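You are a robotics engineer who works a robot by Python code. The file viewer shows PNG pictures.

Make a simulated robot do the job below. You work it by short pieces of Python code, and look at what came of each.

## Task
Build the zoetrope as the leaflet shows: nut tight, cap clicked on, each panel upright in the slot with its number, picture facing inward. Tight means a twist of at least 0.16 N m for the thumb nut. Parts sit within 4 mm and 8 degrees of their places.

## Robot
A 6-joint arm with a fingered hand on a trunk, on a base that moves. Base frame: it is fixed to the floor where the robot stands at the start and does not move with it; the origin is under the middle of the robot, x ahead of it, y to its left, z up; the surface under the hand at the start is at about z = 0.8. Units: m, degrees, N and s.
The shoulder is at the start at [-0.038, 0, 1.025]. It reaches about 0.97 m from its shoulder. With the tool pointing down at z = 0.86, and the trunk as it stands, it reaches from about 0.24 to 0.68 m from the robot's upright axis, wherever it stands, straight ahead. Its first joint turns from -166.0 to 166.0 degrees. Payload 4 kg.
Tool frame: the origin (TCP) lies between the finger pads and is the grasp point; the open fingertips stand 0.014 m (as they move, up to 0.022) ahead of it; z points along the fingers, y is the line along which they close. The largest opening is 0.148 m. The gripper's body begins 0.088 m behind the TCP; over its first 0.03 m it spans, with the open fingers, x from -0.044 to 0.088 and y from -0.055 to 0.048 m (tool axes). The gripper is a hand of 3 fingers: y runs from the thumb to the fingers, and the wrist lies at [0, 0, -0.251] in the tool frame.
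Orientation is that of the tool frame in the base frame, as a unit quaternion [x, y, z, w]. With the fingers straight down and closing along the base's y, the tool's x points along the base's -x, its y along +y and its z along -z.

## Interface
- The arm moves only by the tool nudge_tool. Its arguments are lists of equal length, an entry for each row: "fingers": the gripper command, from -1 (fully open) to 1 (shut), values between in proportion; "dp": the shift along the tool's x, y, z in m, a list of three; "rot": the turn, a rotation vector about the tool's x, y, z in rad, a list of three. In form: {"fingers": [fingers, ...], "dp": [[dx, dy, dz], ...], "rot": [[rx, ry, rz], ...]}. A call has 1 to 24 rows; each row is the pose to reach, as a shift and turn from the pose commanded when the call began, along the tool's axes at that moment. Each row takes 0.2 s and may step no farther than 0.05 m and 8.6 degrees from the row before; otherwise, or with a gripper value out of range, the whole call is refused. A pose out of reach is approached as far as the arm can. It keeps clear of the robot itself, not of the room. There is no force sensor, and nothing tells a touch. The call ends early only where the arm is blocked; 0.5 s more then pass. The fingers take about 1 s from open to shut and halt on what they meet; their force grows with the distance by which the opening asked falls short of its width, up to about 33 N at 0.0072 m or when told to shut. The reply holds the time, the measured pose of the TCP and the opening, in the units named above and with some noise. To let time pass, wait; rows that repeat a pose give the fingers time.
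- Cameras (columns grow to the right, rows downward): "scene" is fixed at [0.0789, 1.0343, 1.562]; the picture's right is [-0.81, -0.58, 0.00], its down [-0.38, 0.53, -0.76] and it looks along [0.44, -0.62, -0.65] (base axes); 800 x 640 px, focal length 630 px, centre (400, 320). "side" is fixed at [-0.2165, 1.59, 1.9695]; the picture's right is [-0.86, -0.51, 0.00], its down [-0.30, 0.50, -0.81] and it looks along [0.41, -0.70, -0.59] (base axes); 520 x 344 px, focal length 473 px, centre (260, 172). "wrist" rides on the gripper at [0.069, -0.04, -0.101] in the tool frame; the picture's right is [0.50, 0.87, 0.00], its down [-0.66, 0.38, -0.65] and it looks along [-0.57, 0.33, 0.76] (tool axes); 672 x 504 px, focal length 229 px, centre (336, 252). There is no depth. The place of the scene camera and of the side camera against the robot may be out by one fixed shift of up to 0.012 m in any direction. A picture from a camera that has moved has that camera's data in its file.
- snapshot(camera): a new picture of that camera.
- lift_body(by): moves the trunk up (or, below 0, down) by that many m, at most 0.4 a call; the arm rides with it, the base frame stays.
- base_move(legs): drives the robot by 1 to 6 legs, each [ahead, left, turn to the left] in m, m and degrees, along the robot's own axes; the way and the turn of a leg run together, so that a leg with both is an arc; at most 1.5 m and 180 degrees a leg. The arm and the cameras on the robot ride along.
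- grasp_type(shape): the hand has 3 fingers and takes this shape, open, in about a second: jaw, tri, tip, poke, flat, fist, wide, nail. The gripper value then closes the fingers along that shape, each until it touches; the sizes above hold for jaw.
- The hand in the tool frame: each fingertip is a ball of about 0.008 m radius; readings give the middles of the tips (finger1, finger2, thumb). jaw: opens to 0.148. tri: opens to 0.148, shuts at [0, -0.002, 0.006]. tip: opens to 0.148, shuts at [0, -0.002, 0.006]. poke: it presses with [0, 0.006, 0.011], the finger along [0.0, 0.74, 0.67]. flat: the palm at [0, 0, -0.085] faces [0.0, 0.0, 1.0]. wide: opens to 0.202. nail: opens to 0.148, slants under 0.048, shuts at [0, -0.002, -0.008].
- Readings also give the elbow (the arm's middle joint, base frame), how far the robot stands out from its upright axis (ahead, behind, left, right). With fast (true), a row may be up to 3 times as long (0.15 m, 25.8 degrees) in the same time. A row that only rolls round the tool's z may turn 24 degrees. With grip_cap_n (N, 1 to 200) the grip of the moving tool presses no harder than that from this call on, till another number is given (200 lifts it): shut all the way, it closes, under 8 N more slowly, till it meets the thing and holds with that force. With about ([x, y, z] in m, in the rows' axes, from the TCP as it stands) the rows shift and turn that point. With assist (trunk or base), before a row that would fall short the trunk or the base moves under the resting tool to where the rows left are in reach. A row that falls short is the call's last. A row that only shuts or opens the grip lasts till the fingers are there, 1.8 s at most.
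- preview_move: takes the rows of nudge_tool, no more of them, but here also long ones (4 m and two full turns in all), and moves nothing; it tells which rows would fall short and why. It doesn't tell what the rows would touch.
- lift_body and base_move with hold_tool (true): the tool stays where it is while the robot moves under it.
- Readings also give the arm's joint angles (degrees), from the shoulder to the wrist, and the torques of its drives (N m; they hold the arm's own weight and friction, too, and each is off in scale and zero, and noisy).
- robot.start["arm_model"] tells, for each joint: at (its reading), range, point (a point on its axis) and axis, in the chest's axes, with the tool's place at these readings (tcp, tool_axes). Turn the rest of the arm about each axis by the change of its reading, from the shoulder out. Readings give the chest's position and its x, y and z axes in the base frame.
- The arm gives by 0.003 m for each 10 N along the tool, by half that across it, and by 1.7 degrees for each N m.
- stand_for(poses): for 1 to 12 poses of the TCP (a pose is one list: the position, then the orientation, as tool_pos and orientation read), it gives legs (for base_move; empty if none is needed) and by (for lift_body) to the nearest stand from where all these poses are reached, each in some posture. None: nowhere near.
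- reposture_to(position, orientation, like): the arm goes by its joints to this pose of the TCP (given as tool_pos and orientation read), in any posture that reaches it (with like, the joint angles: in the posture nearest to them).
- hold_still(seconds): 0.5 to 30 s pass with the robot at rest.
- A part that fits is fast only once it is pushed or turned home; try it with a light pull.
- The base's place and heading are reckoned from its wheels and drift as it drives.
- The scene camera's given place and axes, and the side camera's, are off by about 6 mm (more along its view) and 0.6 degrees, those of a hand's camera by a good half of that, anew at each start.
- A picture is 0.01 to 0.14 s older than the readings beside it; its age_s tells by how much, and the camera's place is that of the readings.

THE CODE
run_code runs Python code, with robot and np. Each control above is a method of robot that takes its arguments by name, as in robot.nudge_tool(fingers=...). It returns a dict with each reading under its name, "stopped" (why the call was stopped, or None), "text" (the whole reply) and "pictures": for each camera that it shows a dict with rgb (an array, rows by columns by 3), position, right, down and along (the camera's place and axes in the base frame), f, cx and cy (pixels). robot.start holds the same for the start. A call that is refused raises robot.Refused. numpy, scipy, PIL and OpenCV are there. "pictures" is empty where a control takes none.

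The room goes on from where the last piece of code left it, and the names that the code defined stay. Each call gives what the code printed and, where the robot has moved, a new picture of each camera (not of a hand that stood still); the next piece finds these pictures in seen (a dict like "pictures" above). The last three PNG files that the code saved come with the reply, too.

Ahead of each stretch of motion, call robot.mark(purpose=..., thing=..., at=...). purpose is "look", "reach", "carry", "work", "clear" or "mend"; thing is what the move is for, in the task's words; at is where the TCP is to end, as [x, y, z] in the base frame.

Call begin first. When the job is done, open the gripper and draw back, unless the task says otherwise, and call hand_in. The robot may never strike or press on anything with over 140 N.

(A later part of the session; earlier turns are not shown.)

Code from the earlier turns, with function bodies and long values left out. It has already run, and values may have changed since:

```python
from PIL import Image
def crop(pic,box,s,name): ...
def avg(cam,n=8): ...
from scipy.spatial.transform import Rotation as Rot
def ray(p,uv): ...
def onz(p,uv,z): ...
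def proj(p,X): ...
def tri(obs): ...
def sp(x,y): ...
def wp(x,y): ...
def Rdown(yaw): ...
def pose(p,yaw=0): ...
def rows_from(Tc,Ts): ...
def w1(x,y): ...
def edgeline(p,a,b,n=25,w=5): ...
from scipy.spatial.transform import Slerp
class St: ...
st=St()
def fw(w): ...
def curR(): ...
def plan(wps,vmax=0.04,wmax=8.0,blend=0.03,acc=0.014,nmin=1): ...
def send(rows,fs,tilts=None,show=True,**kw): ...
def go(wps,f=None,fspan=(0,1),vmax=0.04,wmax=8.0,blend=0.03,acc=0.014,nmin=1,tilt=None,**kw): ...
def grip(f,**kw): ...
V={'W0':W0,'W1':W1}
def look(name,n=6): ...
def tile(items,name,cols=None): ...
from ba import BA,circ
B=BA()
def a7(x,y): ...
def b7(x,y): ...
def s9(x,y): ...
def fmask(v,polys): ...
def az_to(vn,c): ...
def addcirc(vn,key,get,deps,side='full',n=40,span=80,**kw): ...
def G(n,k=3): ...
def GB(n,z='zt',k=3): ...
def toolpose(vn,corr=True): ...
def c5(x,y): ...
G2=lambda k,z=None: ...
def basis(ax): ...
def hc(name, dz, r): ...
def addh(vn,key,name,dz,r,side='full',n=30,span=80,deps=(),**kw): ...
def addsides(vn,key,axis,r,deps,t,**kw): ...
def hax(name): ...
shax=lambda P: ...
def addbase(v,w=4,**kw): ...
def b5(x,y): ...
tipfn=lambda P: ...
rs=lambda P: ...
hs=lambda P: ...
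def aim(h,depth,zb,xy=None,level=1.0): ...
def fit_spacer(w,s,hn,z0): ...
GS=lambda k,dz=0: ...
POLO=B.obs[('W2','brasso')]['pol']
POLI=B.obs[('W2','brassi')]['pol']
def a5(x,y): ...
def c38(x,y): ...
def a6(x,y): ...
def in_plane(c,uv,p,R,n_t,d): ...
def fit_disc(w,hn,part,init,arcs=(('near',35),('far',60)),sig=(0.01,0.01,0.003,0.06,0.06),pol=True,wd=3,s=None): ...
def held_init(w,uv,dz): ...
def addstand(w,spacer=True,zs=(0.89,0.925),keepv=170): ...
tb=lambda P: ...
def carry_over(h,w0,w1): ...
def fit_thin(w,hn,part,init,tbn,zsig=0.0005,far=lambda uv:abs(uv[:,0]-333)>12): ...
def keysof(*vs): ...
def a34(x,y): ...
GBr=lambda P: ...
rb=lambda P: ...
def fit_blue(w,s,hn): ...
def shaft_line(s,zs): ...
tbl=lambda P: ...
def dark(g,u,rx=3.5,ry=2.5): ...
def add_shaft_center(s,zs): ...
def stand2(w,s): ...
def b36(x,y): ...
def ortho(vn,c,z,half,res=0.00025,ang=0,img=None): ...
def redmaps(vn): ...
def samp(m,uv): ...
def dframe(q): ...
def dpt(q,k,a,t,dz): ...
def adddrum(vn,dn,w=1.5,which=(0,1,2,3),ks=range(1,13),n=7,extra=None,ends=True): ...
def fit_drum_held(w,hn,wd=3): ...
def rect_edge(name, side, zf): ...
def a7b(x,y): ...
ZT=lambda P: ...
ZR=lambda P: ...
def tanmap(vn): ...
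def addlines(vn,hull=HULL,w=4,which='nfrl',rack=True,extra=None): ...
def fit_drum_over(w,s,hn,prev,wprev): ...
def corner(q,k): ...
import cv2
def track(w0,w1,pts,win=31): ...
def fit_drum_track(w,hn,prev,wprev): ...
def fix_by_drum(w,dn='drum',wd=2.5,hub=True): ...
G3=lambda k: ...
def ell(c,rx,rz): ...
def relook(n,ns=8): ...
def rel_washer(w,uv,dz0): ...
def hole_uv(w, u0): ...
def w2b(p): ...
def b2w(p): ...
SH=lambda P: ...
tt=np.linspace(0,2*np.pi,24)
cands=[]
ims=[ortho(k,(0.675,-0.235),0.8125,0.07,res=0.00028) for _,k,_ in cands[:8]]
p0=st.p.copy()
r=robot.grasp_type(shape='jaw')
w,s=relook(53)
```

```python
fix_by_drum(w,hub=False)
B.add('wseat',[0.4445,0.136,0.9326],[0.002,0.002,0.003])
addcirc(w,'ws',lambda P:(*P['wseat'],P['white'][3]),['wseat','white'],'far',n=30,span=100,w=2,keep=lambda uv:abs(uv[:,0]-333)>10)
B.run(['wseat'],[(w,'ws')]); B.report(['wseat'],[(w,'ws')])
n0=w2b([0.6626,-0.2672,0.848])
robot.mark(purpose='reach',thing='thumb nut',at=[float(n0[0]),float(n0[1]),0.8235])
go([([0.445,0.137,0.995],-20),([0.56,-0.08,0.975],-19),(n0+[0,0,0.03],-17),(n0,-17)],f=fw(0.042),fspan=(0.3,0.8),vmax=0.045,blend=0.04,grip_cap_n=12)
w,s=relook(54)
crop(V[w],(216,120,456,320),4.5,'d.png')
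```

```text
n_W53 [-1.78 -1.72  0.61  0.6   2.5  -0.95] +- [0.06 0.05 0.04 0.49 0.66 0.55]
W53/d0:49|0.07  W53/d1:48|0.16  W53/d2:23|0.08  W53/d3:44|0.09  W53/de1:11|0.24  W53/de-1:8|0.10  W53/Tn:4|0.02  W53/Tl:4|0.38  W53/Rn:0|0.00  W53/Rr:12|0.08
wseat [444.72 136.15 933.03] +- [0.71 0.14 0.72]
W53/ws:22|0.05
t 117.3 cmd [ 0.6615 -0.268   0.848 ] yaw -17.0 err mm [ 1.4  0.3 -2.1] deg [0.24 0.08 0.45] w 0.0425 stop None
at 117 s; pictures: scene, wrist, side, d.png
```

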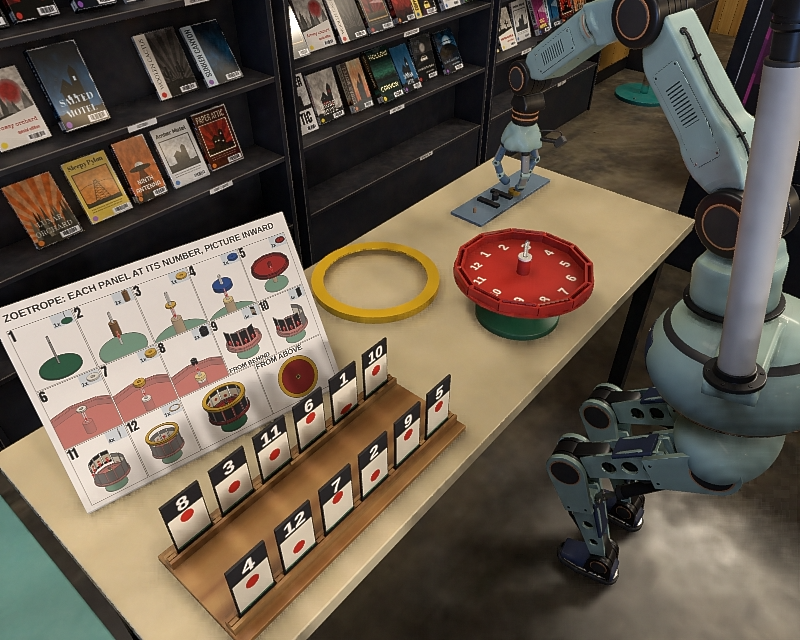

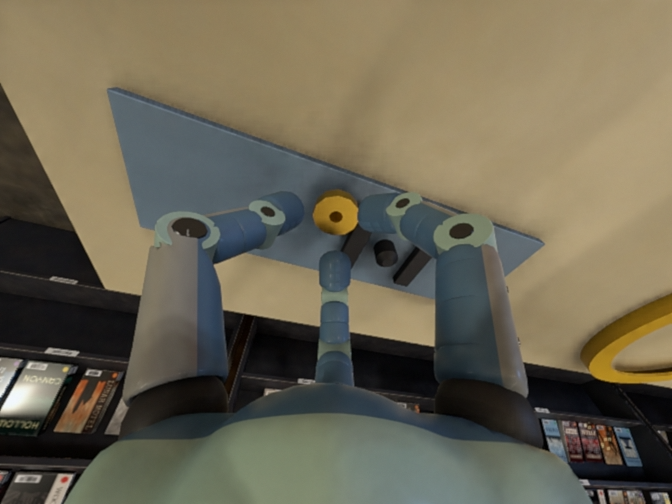

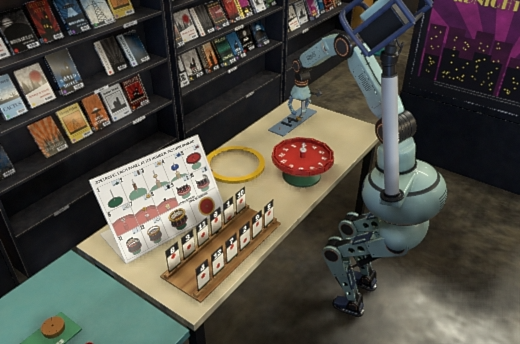

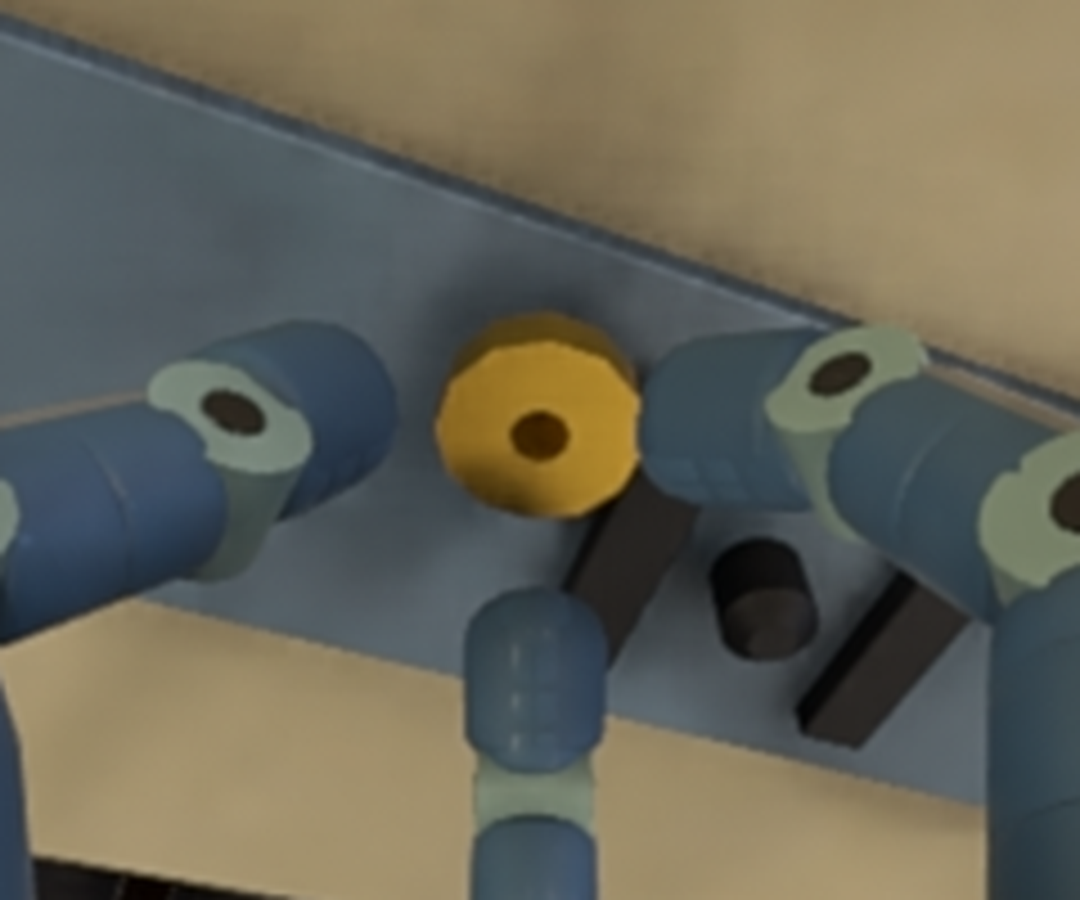

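```python
print(st.last['fingertips'],st.last['joint angles'])
p,R=toolpose(w); print('tool',p,(p-st.p)*1000)
B.add('nut2',[0.6626,-0.2672,0.8203],[0.005,0.005,0.002])
addcirc(w,'no',lambda P:(*P['nut2'],P['nut'][3]),['nut2','nut'],'full',n=48,w=2.5,keep=lambda uv:uv[:,0]<355)
addcirc(w,'ni',lambda P:(*P['nut2'],P['nut'][4]),['nut2','nut'],'full',n=24,w=2.5)
B.run(['nut2'],keysof(w)); B.report(['nut2'],keysof(w))
print([k for k in B.obs if 'nut' in B.obs[k]['deps']])
im=ortho(w,(0.675,-0.245),0.8125,0.06,res=0.00015); im=np.ascontiguousarray(im)
def toim(X,c=(0.675,-0.245),half=0.06,res=0.00015): return (int((X[0]-c[0]+half)/res),int((c[1]-X[1]+half)/res))
for f_ in st.last['fingertips']:
    X=p+R.apply(f_); print(X); cv2.circle(im,toim(X),int(0.008/0.00015),(255,0,255),1)
cv2.circle(im,toim(B.P['nut2']),int(0.0148/0.00015),(0,255,0),1)
cv2.polylines(im,[np.int32([toim(q) for q in [(0.6565,-0.2495),(0.7165,-0.2555),(0.7176,-0.2426),(0.6575,-0.2364)]])],True,(0,255,255),1)
Image.fromarray(im).save('d.png')
```

```text
[[0.0212, 0.0117, 0.0037], [-0.0206, 0.0109, 0.0038], [0.0001, -0.0281, 0.0053]] [23.2, 29.6, 0.0, 90.4, 5.8, 50.3, -99.8]
tool [ 0.6634 -0.2674  0.8462] [ 1.8607  0.5828 -1.8412]
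nut2 [ 663.66 -266.3   820.26] +- [0.36 0.1  0.6 ]
W54/no:39|0.26  W54/ni:24|0.08
[('W2', 'nuto'), ('W2', 'nuti'), ('W0', 'nuto'), ('W1', 'nuto'), ('W0', 'nut'), ('W1', 'nut'), ('W2', 'nut'), ('S', 'nut'), ('W3', 'nuto'), ('W3', 'nuti'), ('W4', 'nuto'), ('W4', 'nuti'), ('W11', 'nuto'), ('W23', 'nuto'), ('W54', 'no'), ('W54', 'ni')]
[ 0.6464 -0.2501  0.8425]
[ 0.6862 -0.2628  0.8424]
[ 0.6553 -0.2943  0.8407]
at 117 s; pictures: d.png
```

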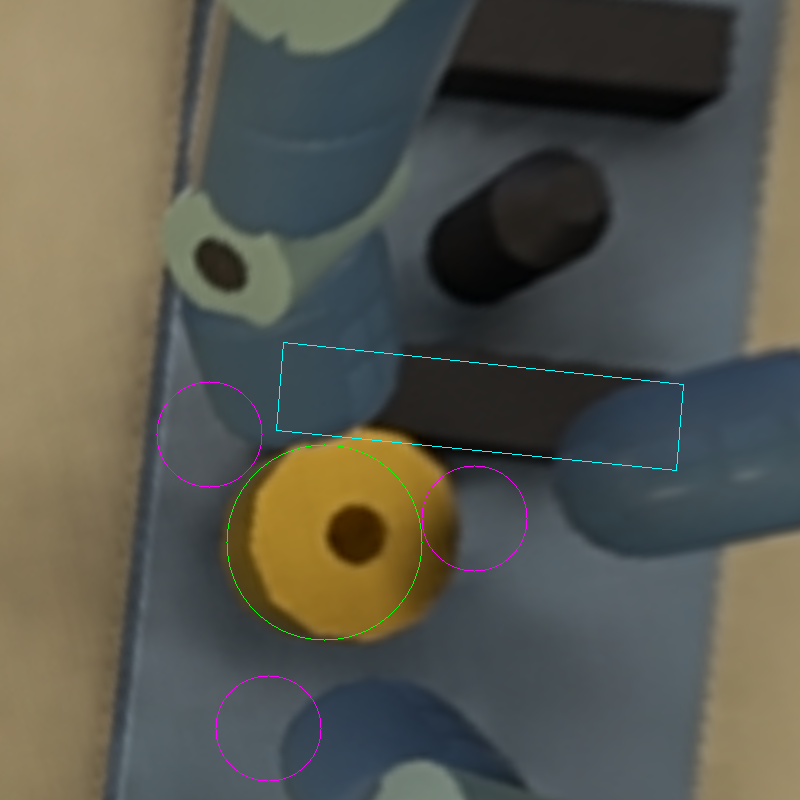

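```python
x,y=0.6615,-0.2684
robot.mark(purpose='reach',thing='thumb nut',at=[x,y,0.822])
send(np.array([[x,y,z,ya] for z,ya in zip([0.845,0.839,0.831,0.825,0.8222],[-17.3,-17.7,-18,-18,-18])]),[fw(0.052)]*5)
print(st.last['fingertips'],st.last['joint torques'])
w,s=relook(55)
p,R=toolpose(w); print('tool',p,(p-st.p)*1000)
crop(V[w],(236,150,436,320),5,'d.png')
```

```text
t 118.7 cmd [ 0.6615 -0.2684  0.8222] yaw -18.0 err mm [1.5 0.7 0.3] deg [ 0.23 -0.04  0.05] w 0.051 stop None
[[0.0287, 0.0175, 0.0057], [-0.0301, 0.016, 0.0056], [0.0008, -0.0345, 0.0058]] [1.73, -26.5, -0.02, -4.13, 0.08, 0.16, -0.07]
tool [ 0.6637 -0.2675  0.8228] [2.2149 0.9002 0.575 ]
at 119 s; pictures: scene, wrist, side, d.png
```

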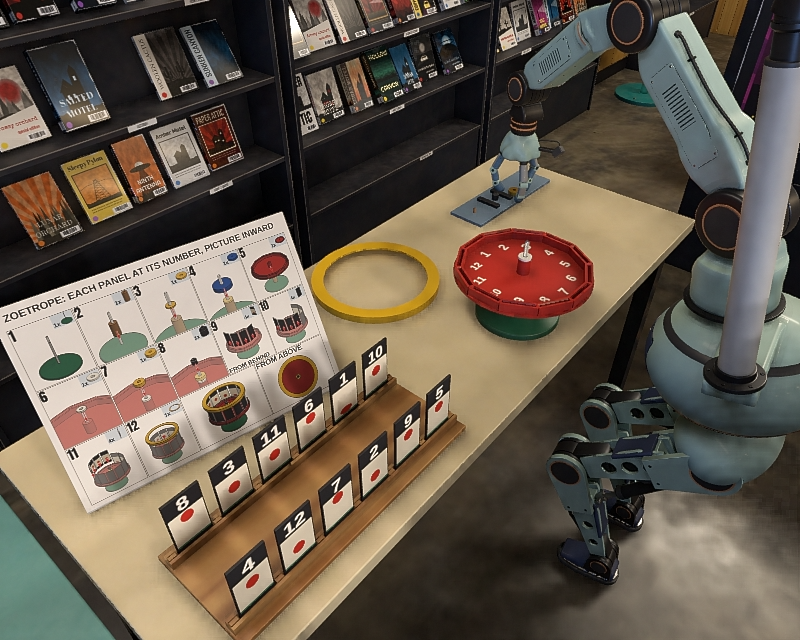

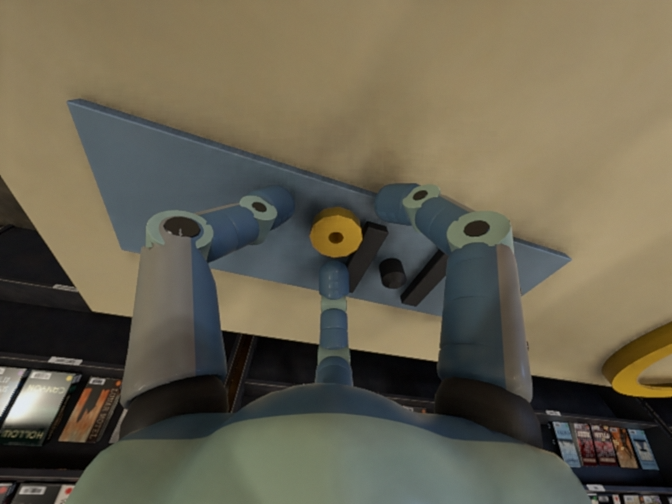

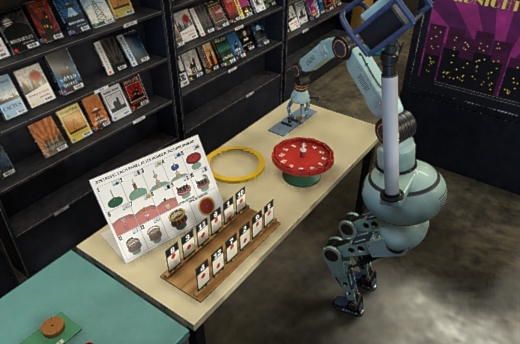

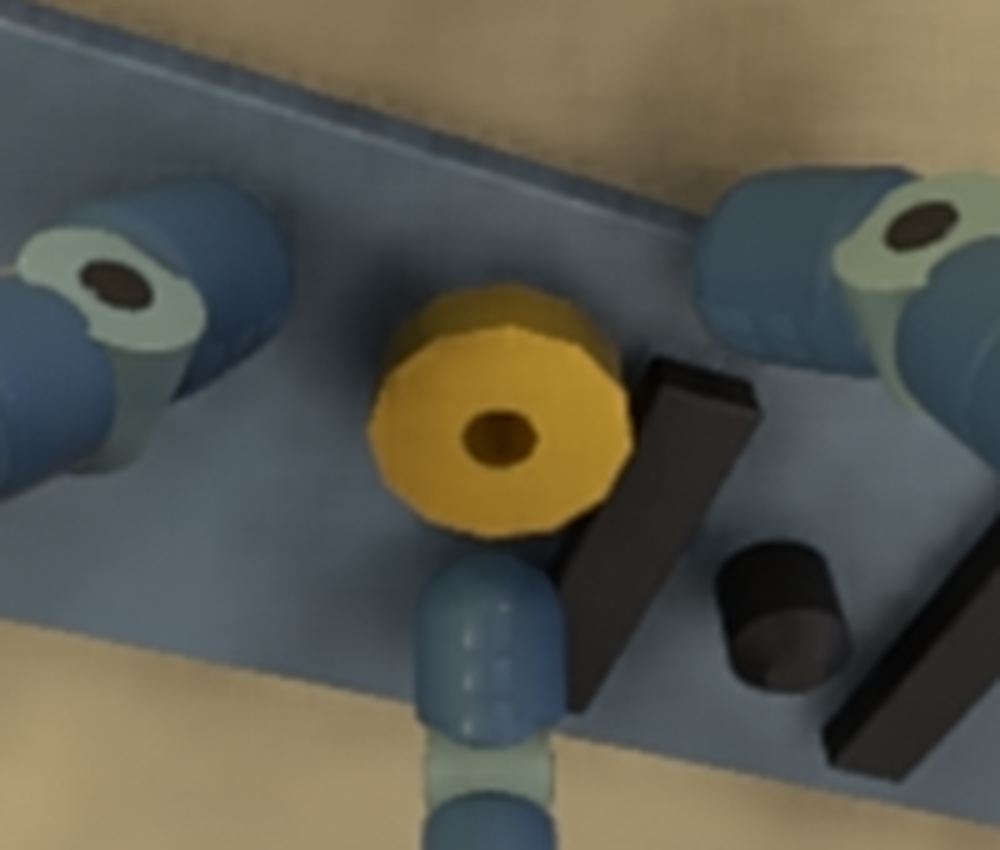

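```python
B.add('nut3',B.P['nut2'],[0.005,0.005,0.003])
addcirc(w,'no',lambda P:(*P['nut3'],P['nut'][3]),['nut3','nut'],'full',n=48,w=2.5)
addcirc(w,'ni',lambda P:(*P['nut3'],P['nut'][4]),['nut3','nut'],'full',n=24,w=2.5)
B.run(['nut3'],keysof(w)); B.report(['nut3'],keysof(w)); print(R.inv().apply(B.P['nut3']-p)*1000)
send(np.array([[x,y,0.8212,-18]]*5),[fw(0.043),1,1,1,1],grip_cap_n=10)
print(st.last['fingertips'],st.last['joint torques'])
w,s=relook(56)
crop(V[w],(236,150,436,320),5,'d.png')
```

```text
nut3 [ 663.1  -266.66  820.43] +- [0.28 0.09 0.38]
W55/no:48|0.17  W55/ni:24|0.13
[0.8413 0.6013 2.3522]
t 119.8 cmd [ 0.6615 -0.2684  0.8212] yaw -18.0 err mm [ 0.7  1.4 -1.5] deg [ 0.11 -0.02  0.17] w 0.0358 stop None
[[0.0175, 0.0096, 0.0023], [-0.0168, 0.0091, 0.0026], [0.0005, -0.021, 0.0039]] [0.8, -27.9, 0.75, -5.12, 0.04, 0.15, 0.04]
at 120 s; pictures: scene, wrist, side, d.png
```

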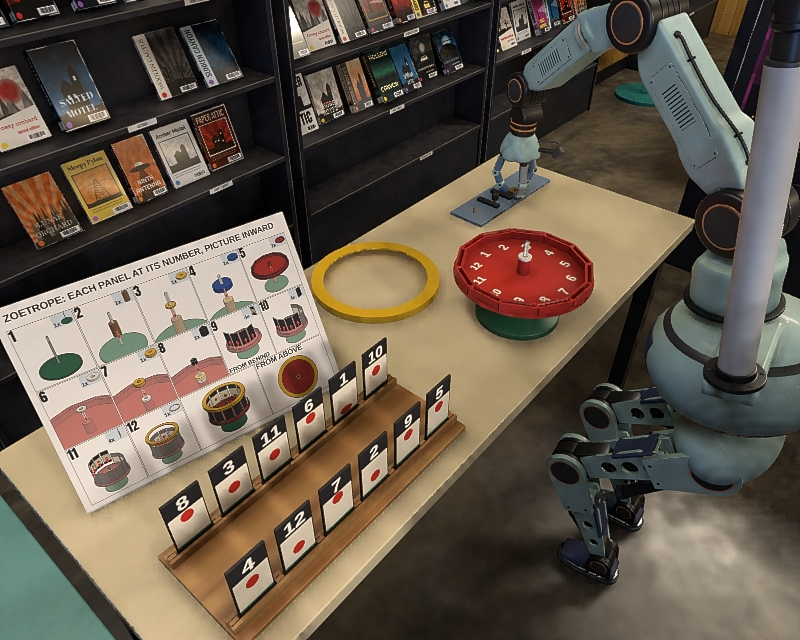

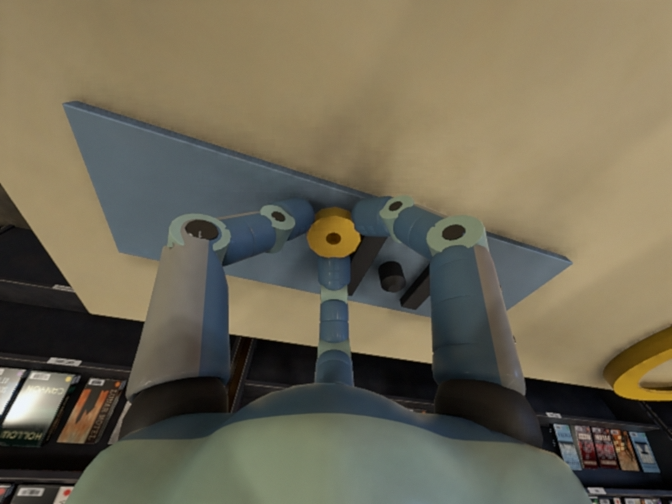

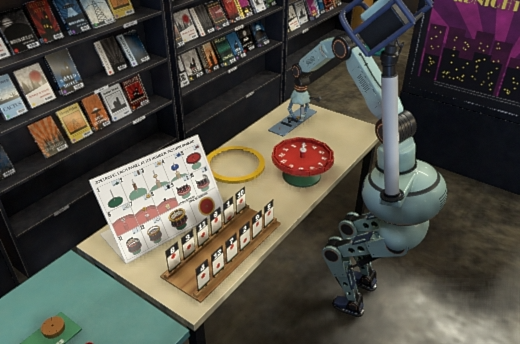

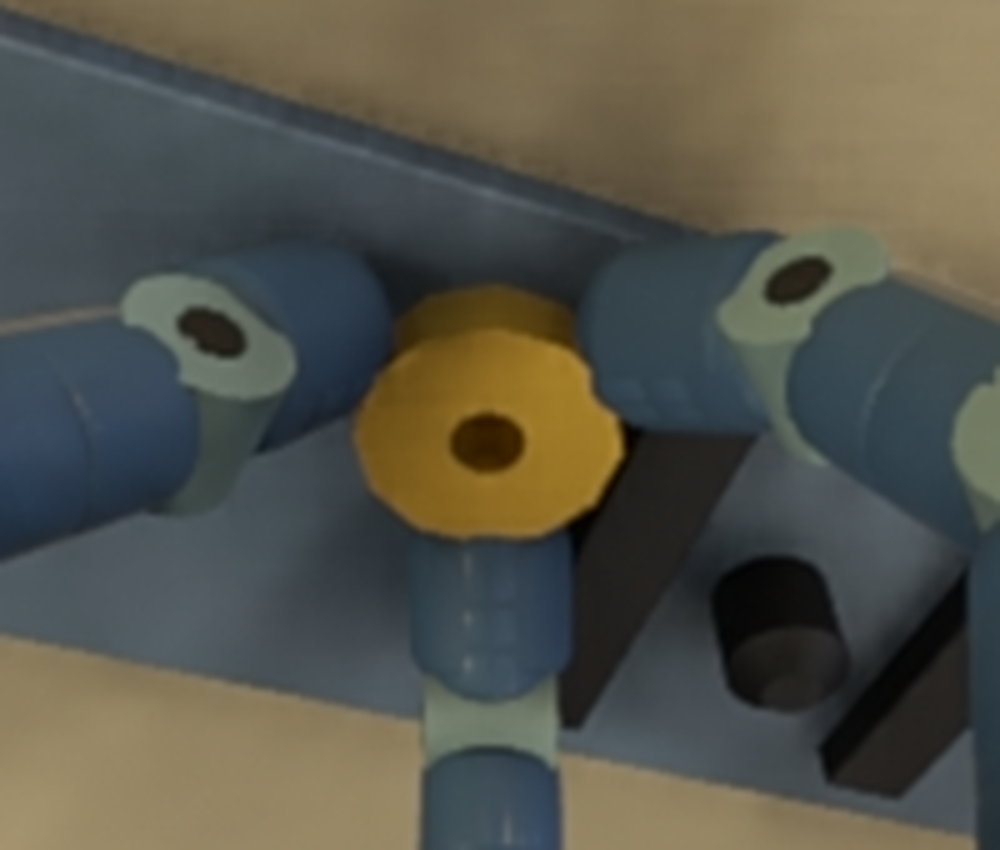

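```python
B.add('tn',[0.0139])
def fit_nut(w,hn,init,zsig=0.002):
    B.add(hn,init,[0.005,0.005,zsig,0.1,0.1])
    addh(w,'hi',hn,0,lambda P:P['nut'][4],'full',n=24,deps=['nut'],w=2,pol=POLI)
    addh(w,'hf',hn,0,lambda P:P['nut'][3]+0.0001,'full',n=72,deps=['nut'],w=2.0,pol=np.array([1,0.7,-0.3])*np.sign(np.sum(POLO)))
    kk=[(w,'hi'),(w,'hf')]; B.run([hn],kk); B.report([hn],kk)
    p,R=toolpose(w); print('in tool',R.inv().apply(B.P[hn][:3]-p)*1000)
fit_nut(w,'h56',held_init(w,(333.5,238.4),-0.0005))
p,R=toolpose(w); o=R.inv().apply(B.P['h56'][:3]-p)+[0,0.001,0]
YN=110.
tgt=w2b(np.array([0.4447,0.1361,0.9624+0.006+0.0139])-Rdown(YN).apply(o)); print(tgt)
wps=[([x,y,0.865],-15),([0.60,-0.13,0.975],35),(tgt+[0.015,-0.025,0.012],YN-5),(tgt,YN)]
rows=plan(wps,0.04,8,0.04,0.010); dp,rot=rows_from((st.p,curR()),[(q[:3],Rdown(q[3])) for q in rows]); print(len(rows))
pv=robot.preview_move(fingers=[1]*len(dp[:24]),dp=dp[:24],rot=rot[:24]); print(pv['text'])
Image.fromarray(B.draw(w,np.array((296,200,372,275)),9)).save('d.png')
```

```text
h56 [ 662.92 -266.52  820.15    4.59   -4.54] +- [ 0.38  0.08  0.51 11.35 11.13]
W56/hi:24|0.11  W56/hf:68|0.20
in tool [ 0.8403 -0.9672  0.5451]
[0.4437 0.1363 0.9828]
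21
every row is in reach
fingertips at the last pose, as now bent (base frame): [[0.439, 0.116, 0.98], [0.428, 0.149, 0.98], [0.462, 0.143, 0.979]]
at 120 s; pictures: scene, wrist, side, d.png
```

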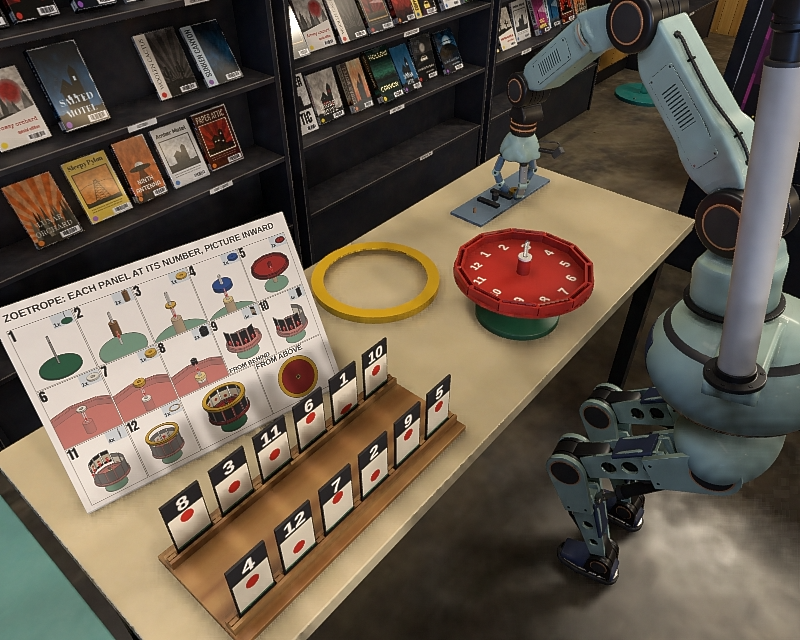

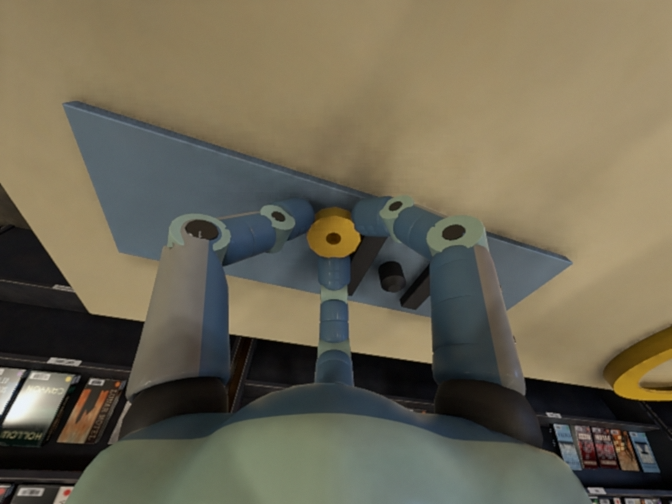

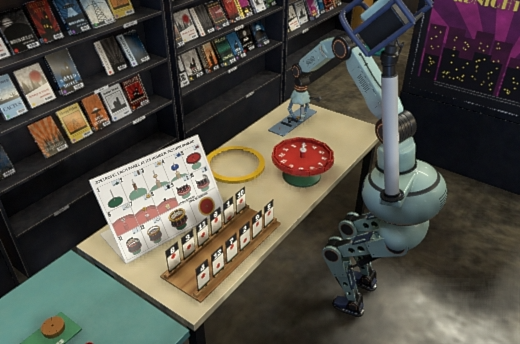

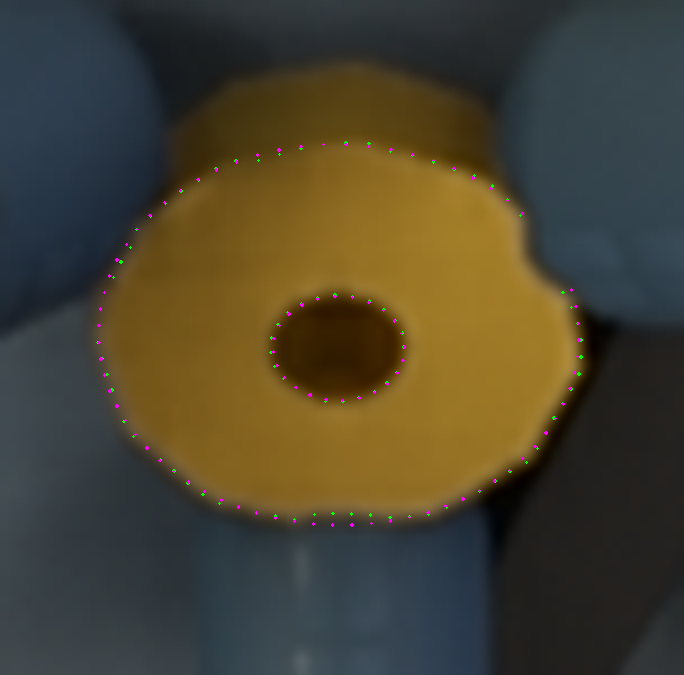

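```python
robot.mark(purpose='carry',thing='thumb nut',at=[float(v) for v in tgt])
send(rows,[1]*len(rows))
print(st.last['fingertips'],st.last['joint angles'],st.last['joint torques'])
w,s=relook(57)
fix_by_drum(w,hub=False)
p,R=toolpose(w); print('tool',p,(p-st.p)*1000)
fit_nut(w,'h57',carry_over(B.P['h56'],'W56',w))
SXY=np.array([0.4446,0.1360])
aim(B.P['h57'],0.0139,B.P['ztip'][0],xy=SXY)
Image.fromarray(B.draw(w,np.array((296,165,372,275)),9,extra=[circ(*SXY,B.P['ztip'][0],0.0034,tt),circ(*SXY,0.933,0.0121,tt)])).save('d.png')
```

```text
t 125.3 cmd [0.4437 0.1363 0.9828] yaw 110.0 err mm [-0.3 -0.2  1.2] deg [0.38 0.15 0.2 ] w 0.0344 stop None
[[0.0175, 0.0096, 0.0023], [-0.0169, 0.0105, 0.0043], [0.0005, -0.021, 0.0039]] [-37.3, -7.6, 0.0, 123.2, -7.4, 55.8, -159.1] [-0.89, -13.65, 0.65, -6.27, -0.06, 0.02, 0.0]
n_W57 [-1.34  0.97  0.35  1.27  2.3  -1.14] +- [0.12 0.07 0.06 0.57 1.02 0.66]
W57/d0:52|0.11  W57/d1:47|0.26  W57/d2:43|0.12  W57/d3:30|0.14  W57/de1:17|0.13  W57/de-1:16|0.18  W57/Tn:4|0.04  W57/Tl:8|0.09  W57/Rn:0|0.00  W57/Rr:0|0.00
tool [0.4409 0.1353 0.9838] [-2.8291 -1.0614  0.9814]
h57 [441.37 134.87 981.99  -0.81 -14.3 ] +- [ 0.31  0.29  0.54 12.36 11.35]
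W57/hi:24|0.09  W57/hf:66|0.21
in tool [ 0.5523 -0.3032  1.8326]
mouth off mm [-3.22 -0.94  5.73] lean deg [-0.05 -0.82]
at 125 s; pictures: scene, wrist, side, d.png
```

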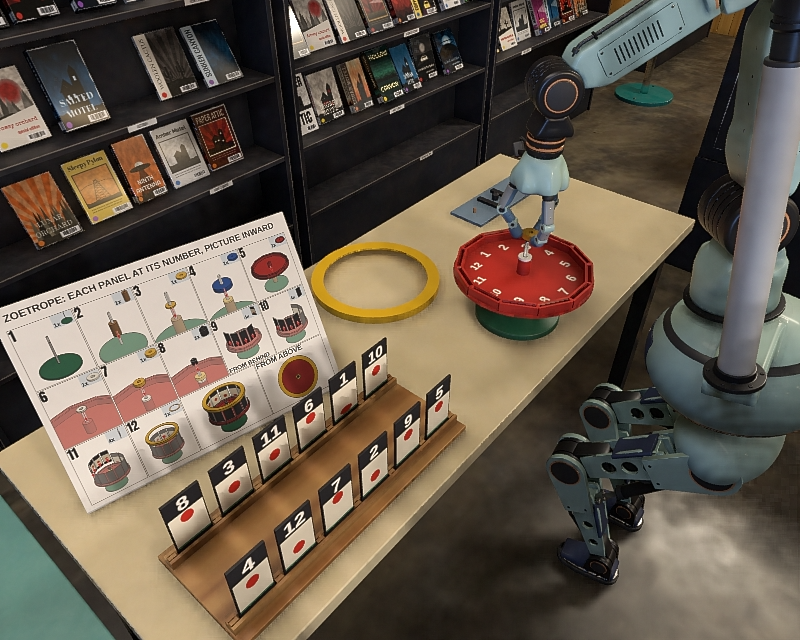

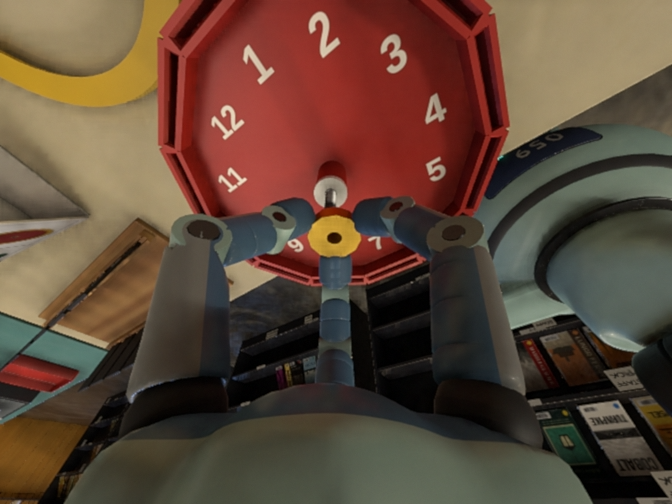

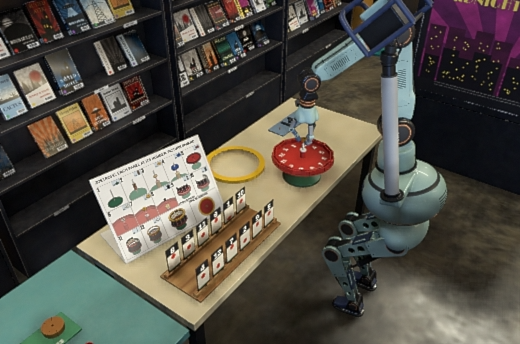

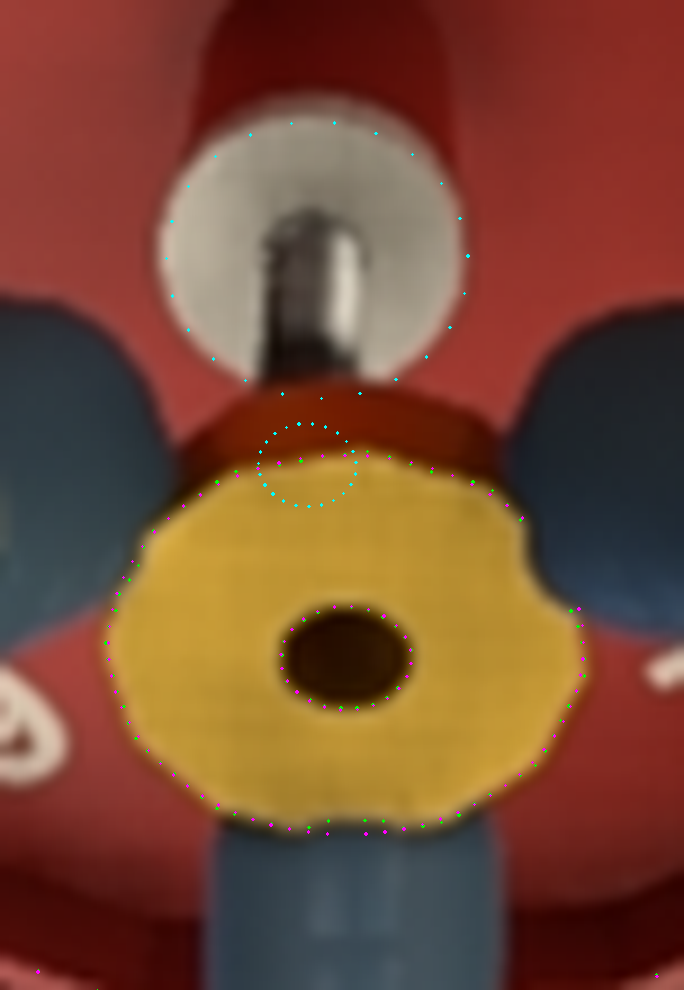

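```python
SXY=np.array([0.4447,0.1361])
pc,tl=aim(B.P['h57'],0.0139,B.P['ztip'][0]+0.0025,xy=SXY,level=0.3)
robot.mark(purpose='carry',thing='thumb nut',at=[float(v) for v in pc])
go([(pc,YN)],tilt=tl,nmin=2,acc=0.004)
w,s=relook(58)
fix_by_drum(w,hub=False)
p,R=toolpose(w); print('tool',p,(p-st.p)*1000)
fit_nut(w,'h58',carry_over(B.P['h57'],'W57',w),zsig=0.0007)
aim(B.P['h58'],0.0139,B.P['ztip'][0],xy=SXY)
tile([(B.draw(w,np.array((296,165,372,275)),8,extra=[circ(*SXY,B.P['ztip'][0],0.0034,tt),circ(*SXY,0.933,0.0121,tt)]),(0,0,608,880),1),(V[s],(500,210,560,290),11)],'d.png')
```

```text
mouth off mm [-3.32 -1.04  3.23] lean deg [-0.05 -0.82]
t 126.0 cmd [0.447  0.1374 0.9796] yaw 110.0 err mm [-2.3  0.4 -0.4] deg [ 0.3  -0.33  0.2 ] w 0.0344 stop None
n_W58 [-1.14 -0.97 -0.19 -0.04  2.69 -1.66] +- [0.12 0.07 0.06 0.56 1.01 0.67]
W58/d0:52|0.10  W58/d1:50|0.27  W58/d2:44|0.11  W58/d3:29|0.11  W58/de1:15|0.17  W58/de-1:16|0.24  W58/Tn:4|0.11  W58/Tl:8|0.08  W58/Rn:0|0.00  W58/Rr:0|0.00
tool [0.4429 0.1368 0.9797] [-4.1609 -0.6128  0.0671]
h58 [443.29 136.46 977.72  -4.08  -8.52] +- [ 0.26  0.23  0.45 11.48 11.  ]
W58/hi:24|0.08  W58/hf:66|0.22
in tool [ 0.4724 -0.2535  1.953 ]
mouth off mm [-1.35  0.48  1.46] lean deg [-0.23 -0.49]
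at 126 s; pictures: scene, wrist, side, d.png
```

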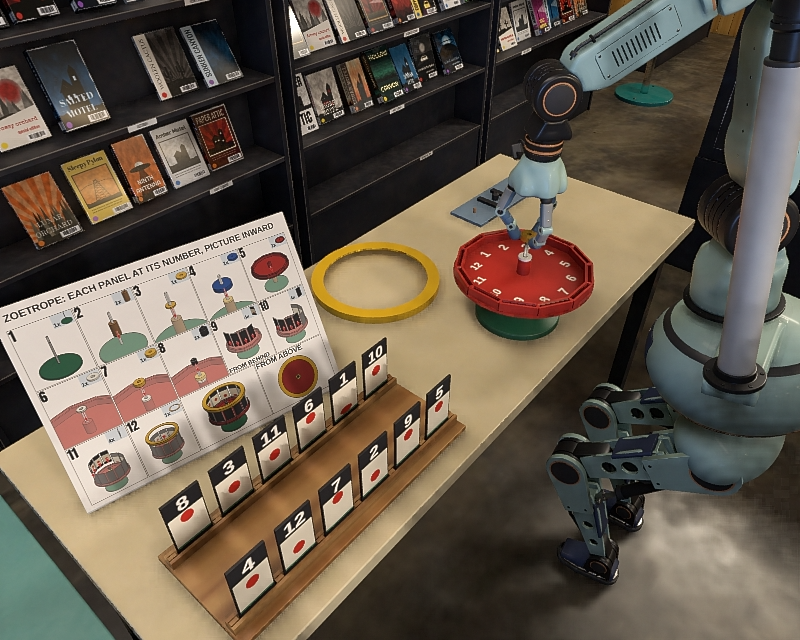

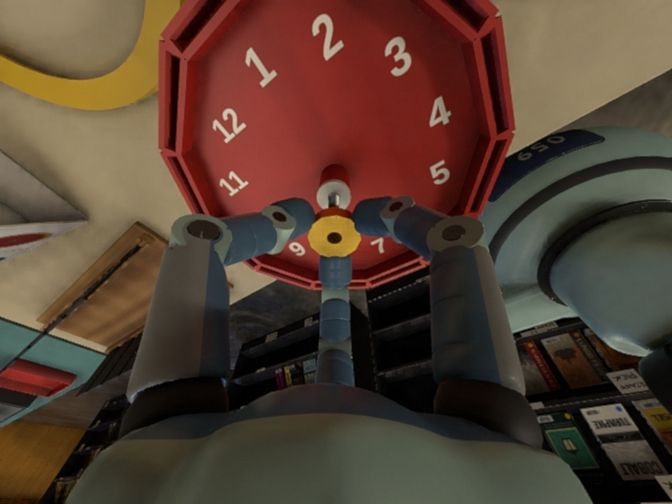

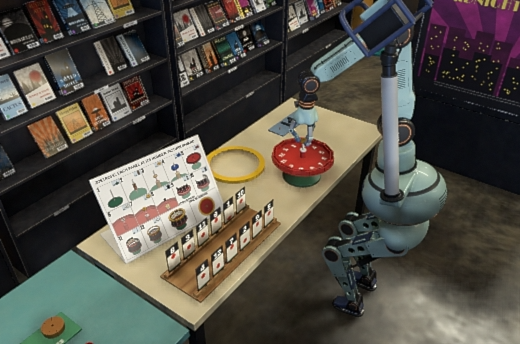

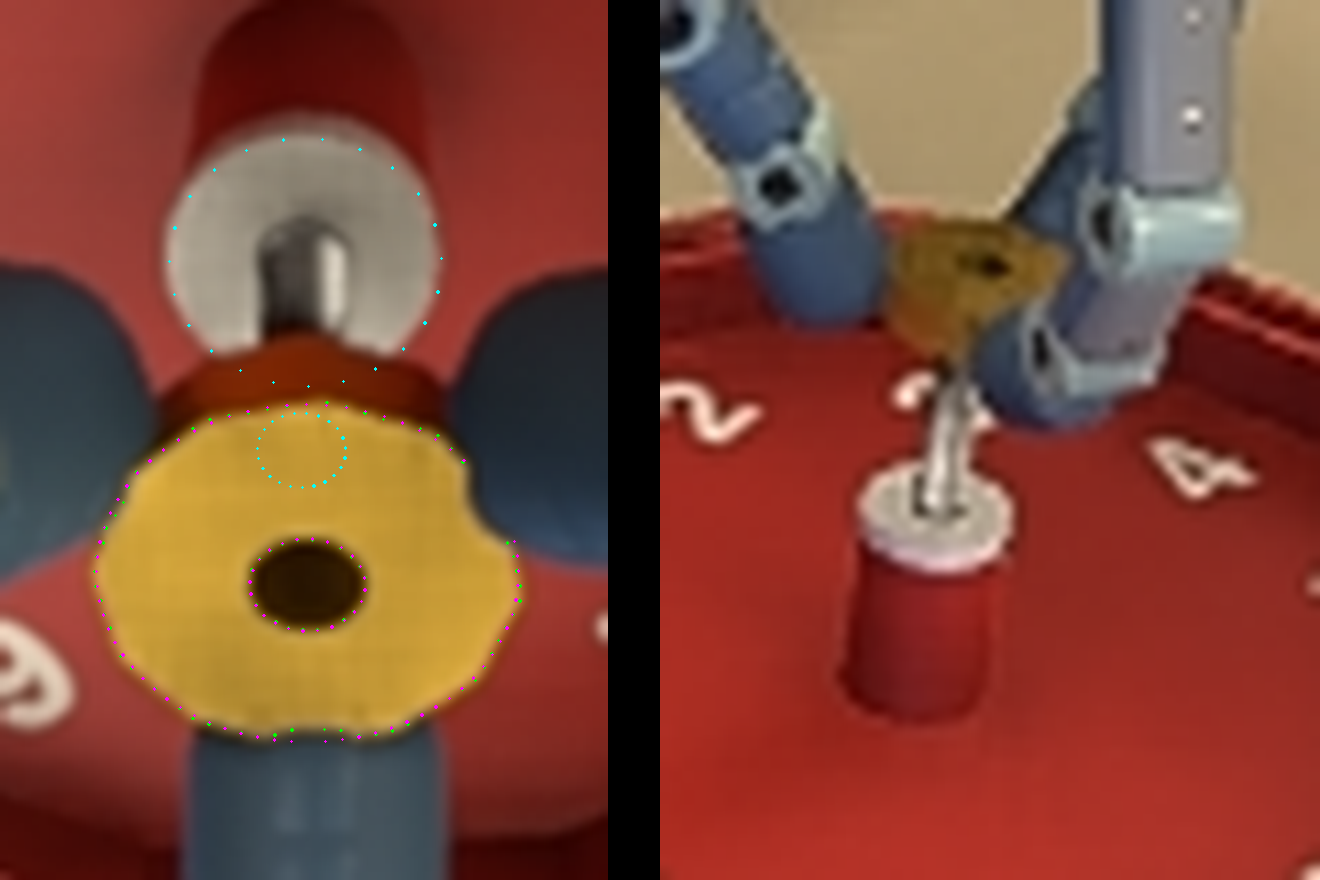

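```python
p0=st.p+[0.0015,-0.0005,0]
robot.mark(purpose='carry',thing='thumb nut',at=[float(p0[0]),float(p0[1]),float(p0[2]-0.006)])
send(np.array([np.r_[p0+[0,0,dz],YN] for dz in (0,-0.001,-0.0033,-0.006)]),[1]*4)
print(st.last['fingertips'],st.last['joint torques'])
def nutcheck(n,prev,wprev,zsig=0.0015):
    w,s=relook(n)
    fix_by_drum(w,hub=False)
    p,R=toolpose(w); print('tool',p,(p-st.p)*1000)
    fit_nut(w,'h%d'%n,carry_over(B.P[prev],wprev,w),zsig=zsig)
    aim(B.P['h%d'%n],0.0139,B.P['ztip'][0],xy=SXY)
    tile([(B.draw(w,np.array((296,165,372,275)),8,extra=[circ(*SXY,B.P['ztip'][0],0.0034,tt),circ(*SXY,0.933,0.0121,tt)]),(0,0,608,880),1),(V[s],(500,210,560,290),11)],'d.png')
    return w,s
w,s=nutcheck(59,'h58','W58')
```

```text
t 127.3 cmd [0.4485 0.1369 0.9736] yaw 110.0 err mm [-1.6 -1.1 -0.2] deg [ 0.3  -0.33  0.2 ] w 0.0345 stop None
[[0.0167, 0.0117, 0.0027], [-0.0169, 0.0105, 0.0043], [0.0005, -0.021, 0.0039]] [-0.71, -13.51, 0.32, -6.5, -0.07, -0.11, 0.01]
n_W59 [-0.64 -0.95  0.76 -0.55  1.32  0.03] +- [0.11 0.07 0.05 0.54 0.95 0.65]
W59/d0:52|0.07  W59/d1:50|0.22  W59/d2:44|0.10  W59/d3:30|0.16  W59/de1:16|0.25  W59/de-1:17|0.14  W59/Tn:4|0.07  W59/Tl:8|0.10  W59/Rn:0|0.00  W59/Rr:0|0.00
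tool [0.4447 0.1363 0.974 ] [-3.8767 -0.6359  0.3554]
h59 [444.85 136.04 971.89  -0.15  -9.48] +- [ 0.31  0.28  0.54 12.34 11.61]
W59/hi:24|0.05  W59/hf:65|0.20
in tool [ 0.2989 -0.0777  2.073 ]
mouth off mm [ 0.16  0.07 -4.37] lean deg [-0.01 -0.54]
at 127 s; pictures: scene, wrist, side, d.png
```

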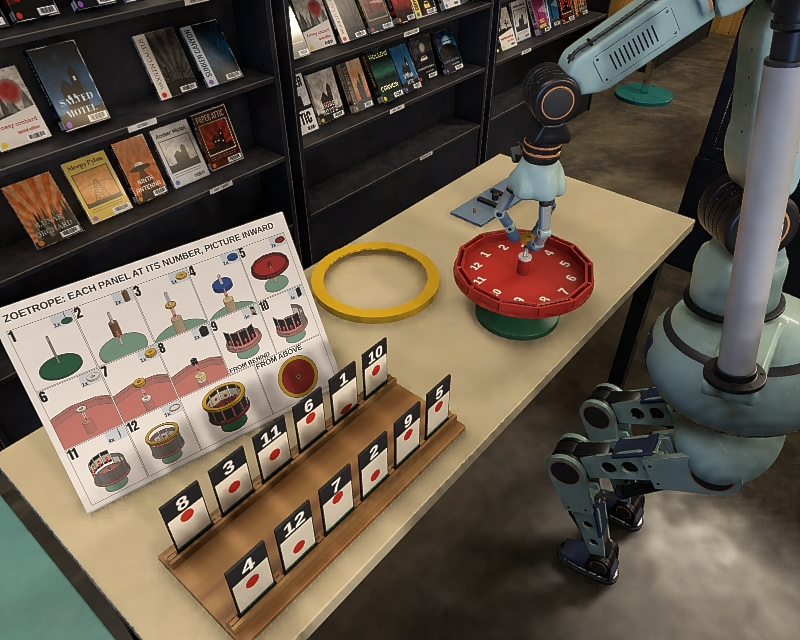

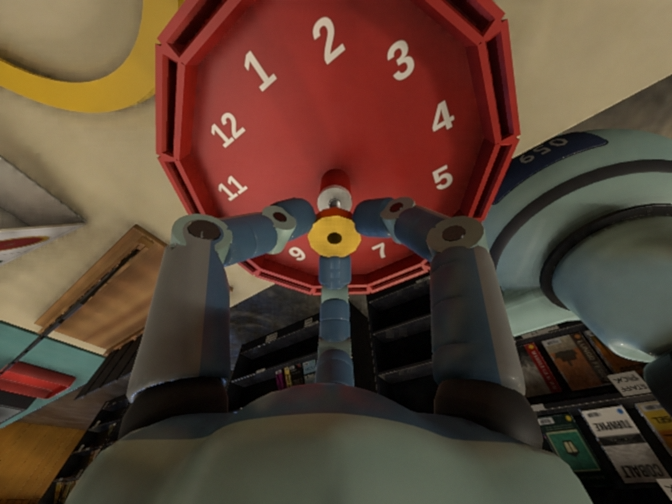

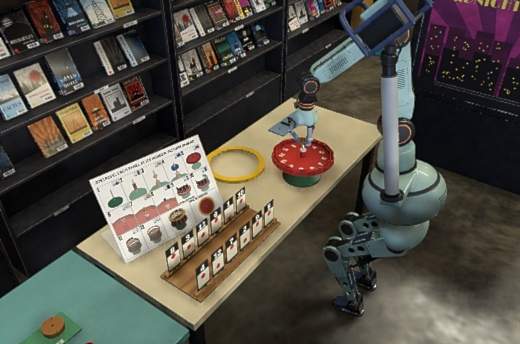

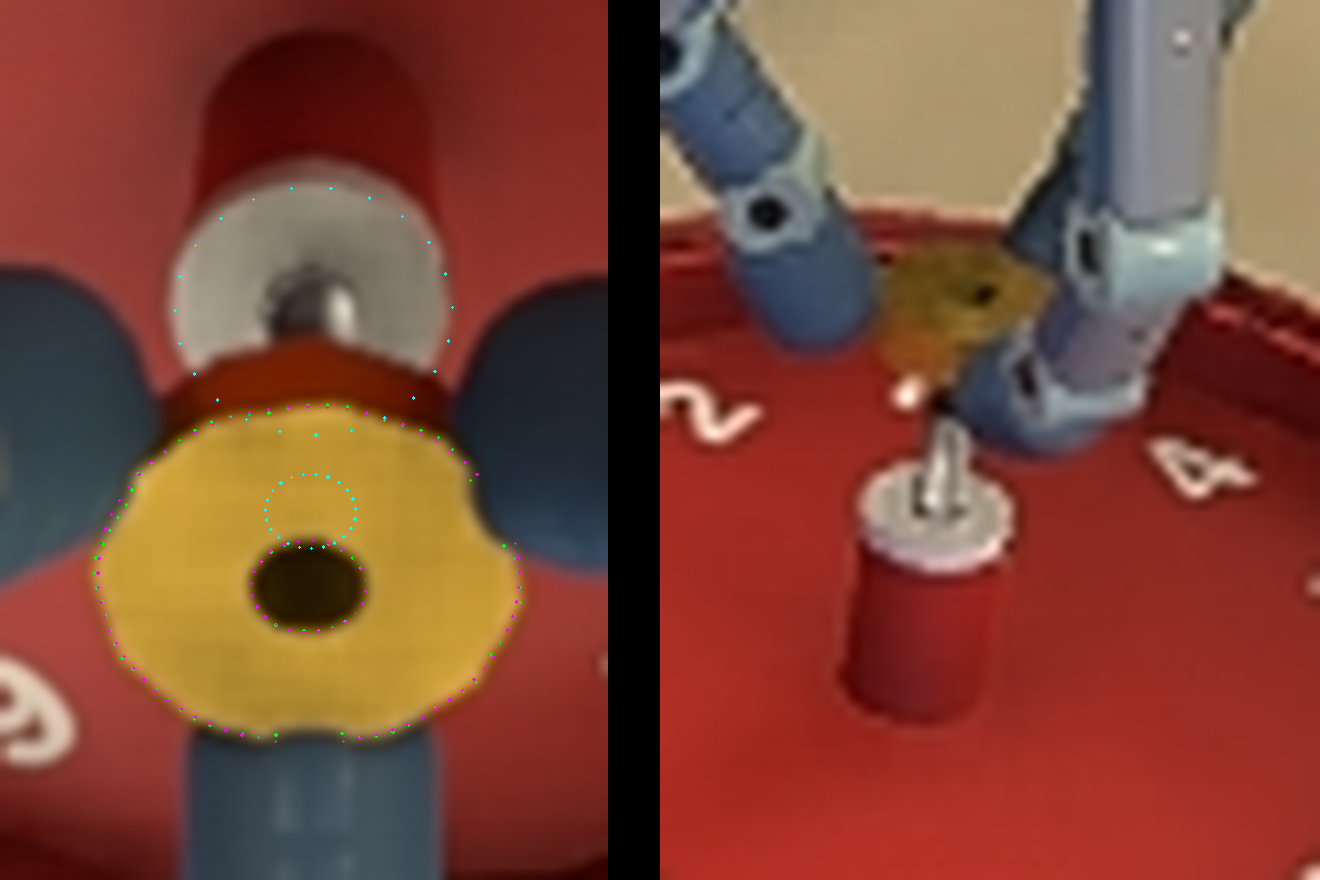

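```python
p0=st.p.copy()
robot.mark(purpose='carry',thing='thumb nut',at=[float(p0[0]),float(p0[1]),0.951])
for seg in ((-0.003,-0.007),(-0.010,-0.014),(-0.0165,-0.019),(-0.021,-0.023)):
    o=send(np.array([np.r_[p0+[0,0,dz],YN] for dz in seg]),[1]*len(seg))
    print(o['fingertips'],o['joint torques'])
    if o['tool_pos'][2]-st.p[2]>0.002 or o['joint torques'][3]>-5.2 or o['stopped']: break
w,s=nutcheck(60,'h59','W59',zsig=0.003)
```

```text
t 128.2 cmd [0.4485 0.1369 0.9666] yaw 110.0 err mm [-2.7 -0.8 -0.7] deg [ 0.3  -0.33  0.2 ] w 0.0345 stop None
[[0.0167, 0.0117, 0.0027], [-0.0169, 0.0105, 0.0043], [0.0005, -0.021, 0.0039]] [0.55, -14.45, 0.61, -5.53, -0.34, -0.04, -0.06]
t 128.9 cmd [0.4485 0.1369 0.9596] yaw 110.0 err mm [-1.3 -0.4  0.3] deg [ 0.3  -0.33  0.2 ] w 0.0344 stop None
[[0.017, 0.0115, 0.0035], [-0.0165, 0.0108, 0.0043], [0.0005, -0.021, 0.0039]] [-0.56, -14.35, 0.27, -6.13, -0.16, 0.0, 0.0]
t 129.8 cmd [0.4485 0.1369 0.9546] yaw 110.0 err mm [-1.9 -0.8 -0.5] deg [ 0.3  -0.33  0.2 ] w 0.0345 stop None
[[0.017, 0.0115, 0.0035], [-0.0165, 0.0108, 0.0043], [0.0005, -0.021, 0.0039]] [0.02, -14.33, -0.01, -6.45, -0.28, -0.01, -0.1]
t 130.5 cmd [0.4485 0.1369 0.9506] yaw 110.0 err mm [-1.6 -0.2  1.4] deg [ 0.3  -0.33  0.2 ] w 0.0354 stop None
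[[0.0176, 0.0113, 0.0034], [-0.0169, 0.0111, 0.0024], [-0.0003, -0.0196, 0.0035]] [0.1, -12.33, 0.38, -6.05, -0.33, -0.4, 0.03]
n_W60 [-0.07  0.24  1.03 -1.33  0.76 -1.15] +- [0.19 0.09 0.14 0.64 1.6  1.51]
W60/d0:21|0.25  W60/d1:19|0.77  W60/d2:30|0.40  W60/d3:14|1.12  W60/de1:4|1.00  W60/de-1:7|1.12  W60/Tn:2|1.57  W60/Tl:8|0.07  W60/Rn:0|0.00  W60/Rr:0|0.00
tool [0.4477 0.138  0.9528] [-0.8573  1.0346  2.1918]
h60 [446.91 137.74 951.88  16.5   -4.12] +- [ 0.29  0.25  0.49 11.71 10.77]
W60/hi:18|0.26  W60/hf:71|0.18
in tool [-0.0629  0.8068  0.9173]
mouth off mm [  1.98   1.7  -24.38] lean deg [ 0.95 -0.24]
at 131 s; pictures: scene, wrist, side, d.png
```

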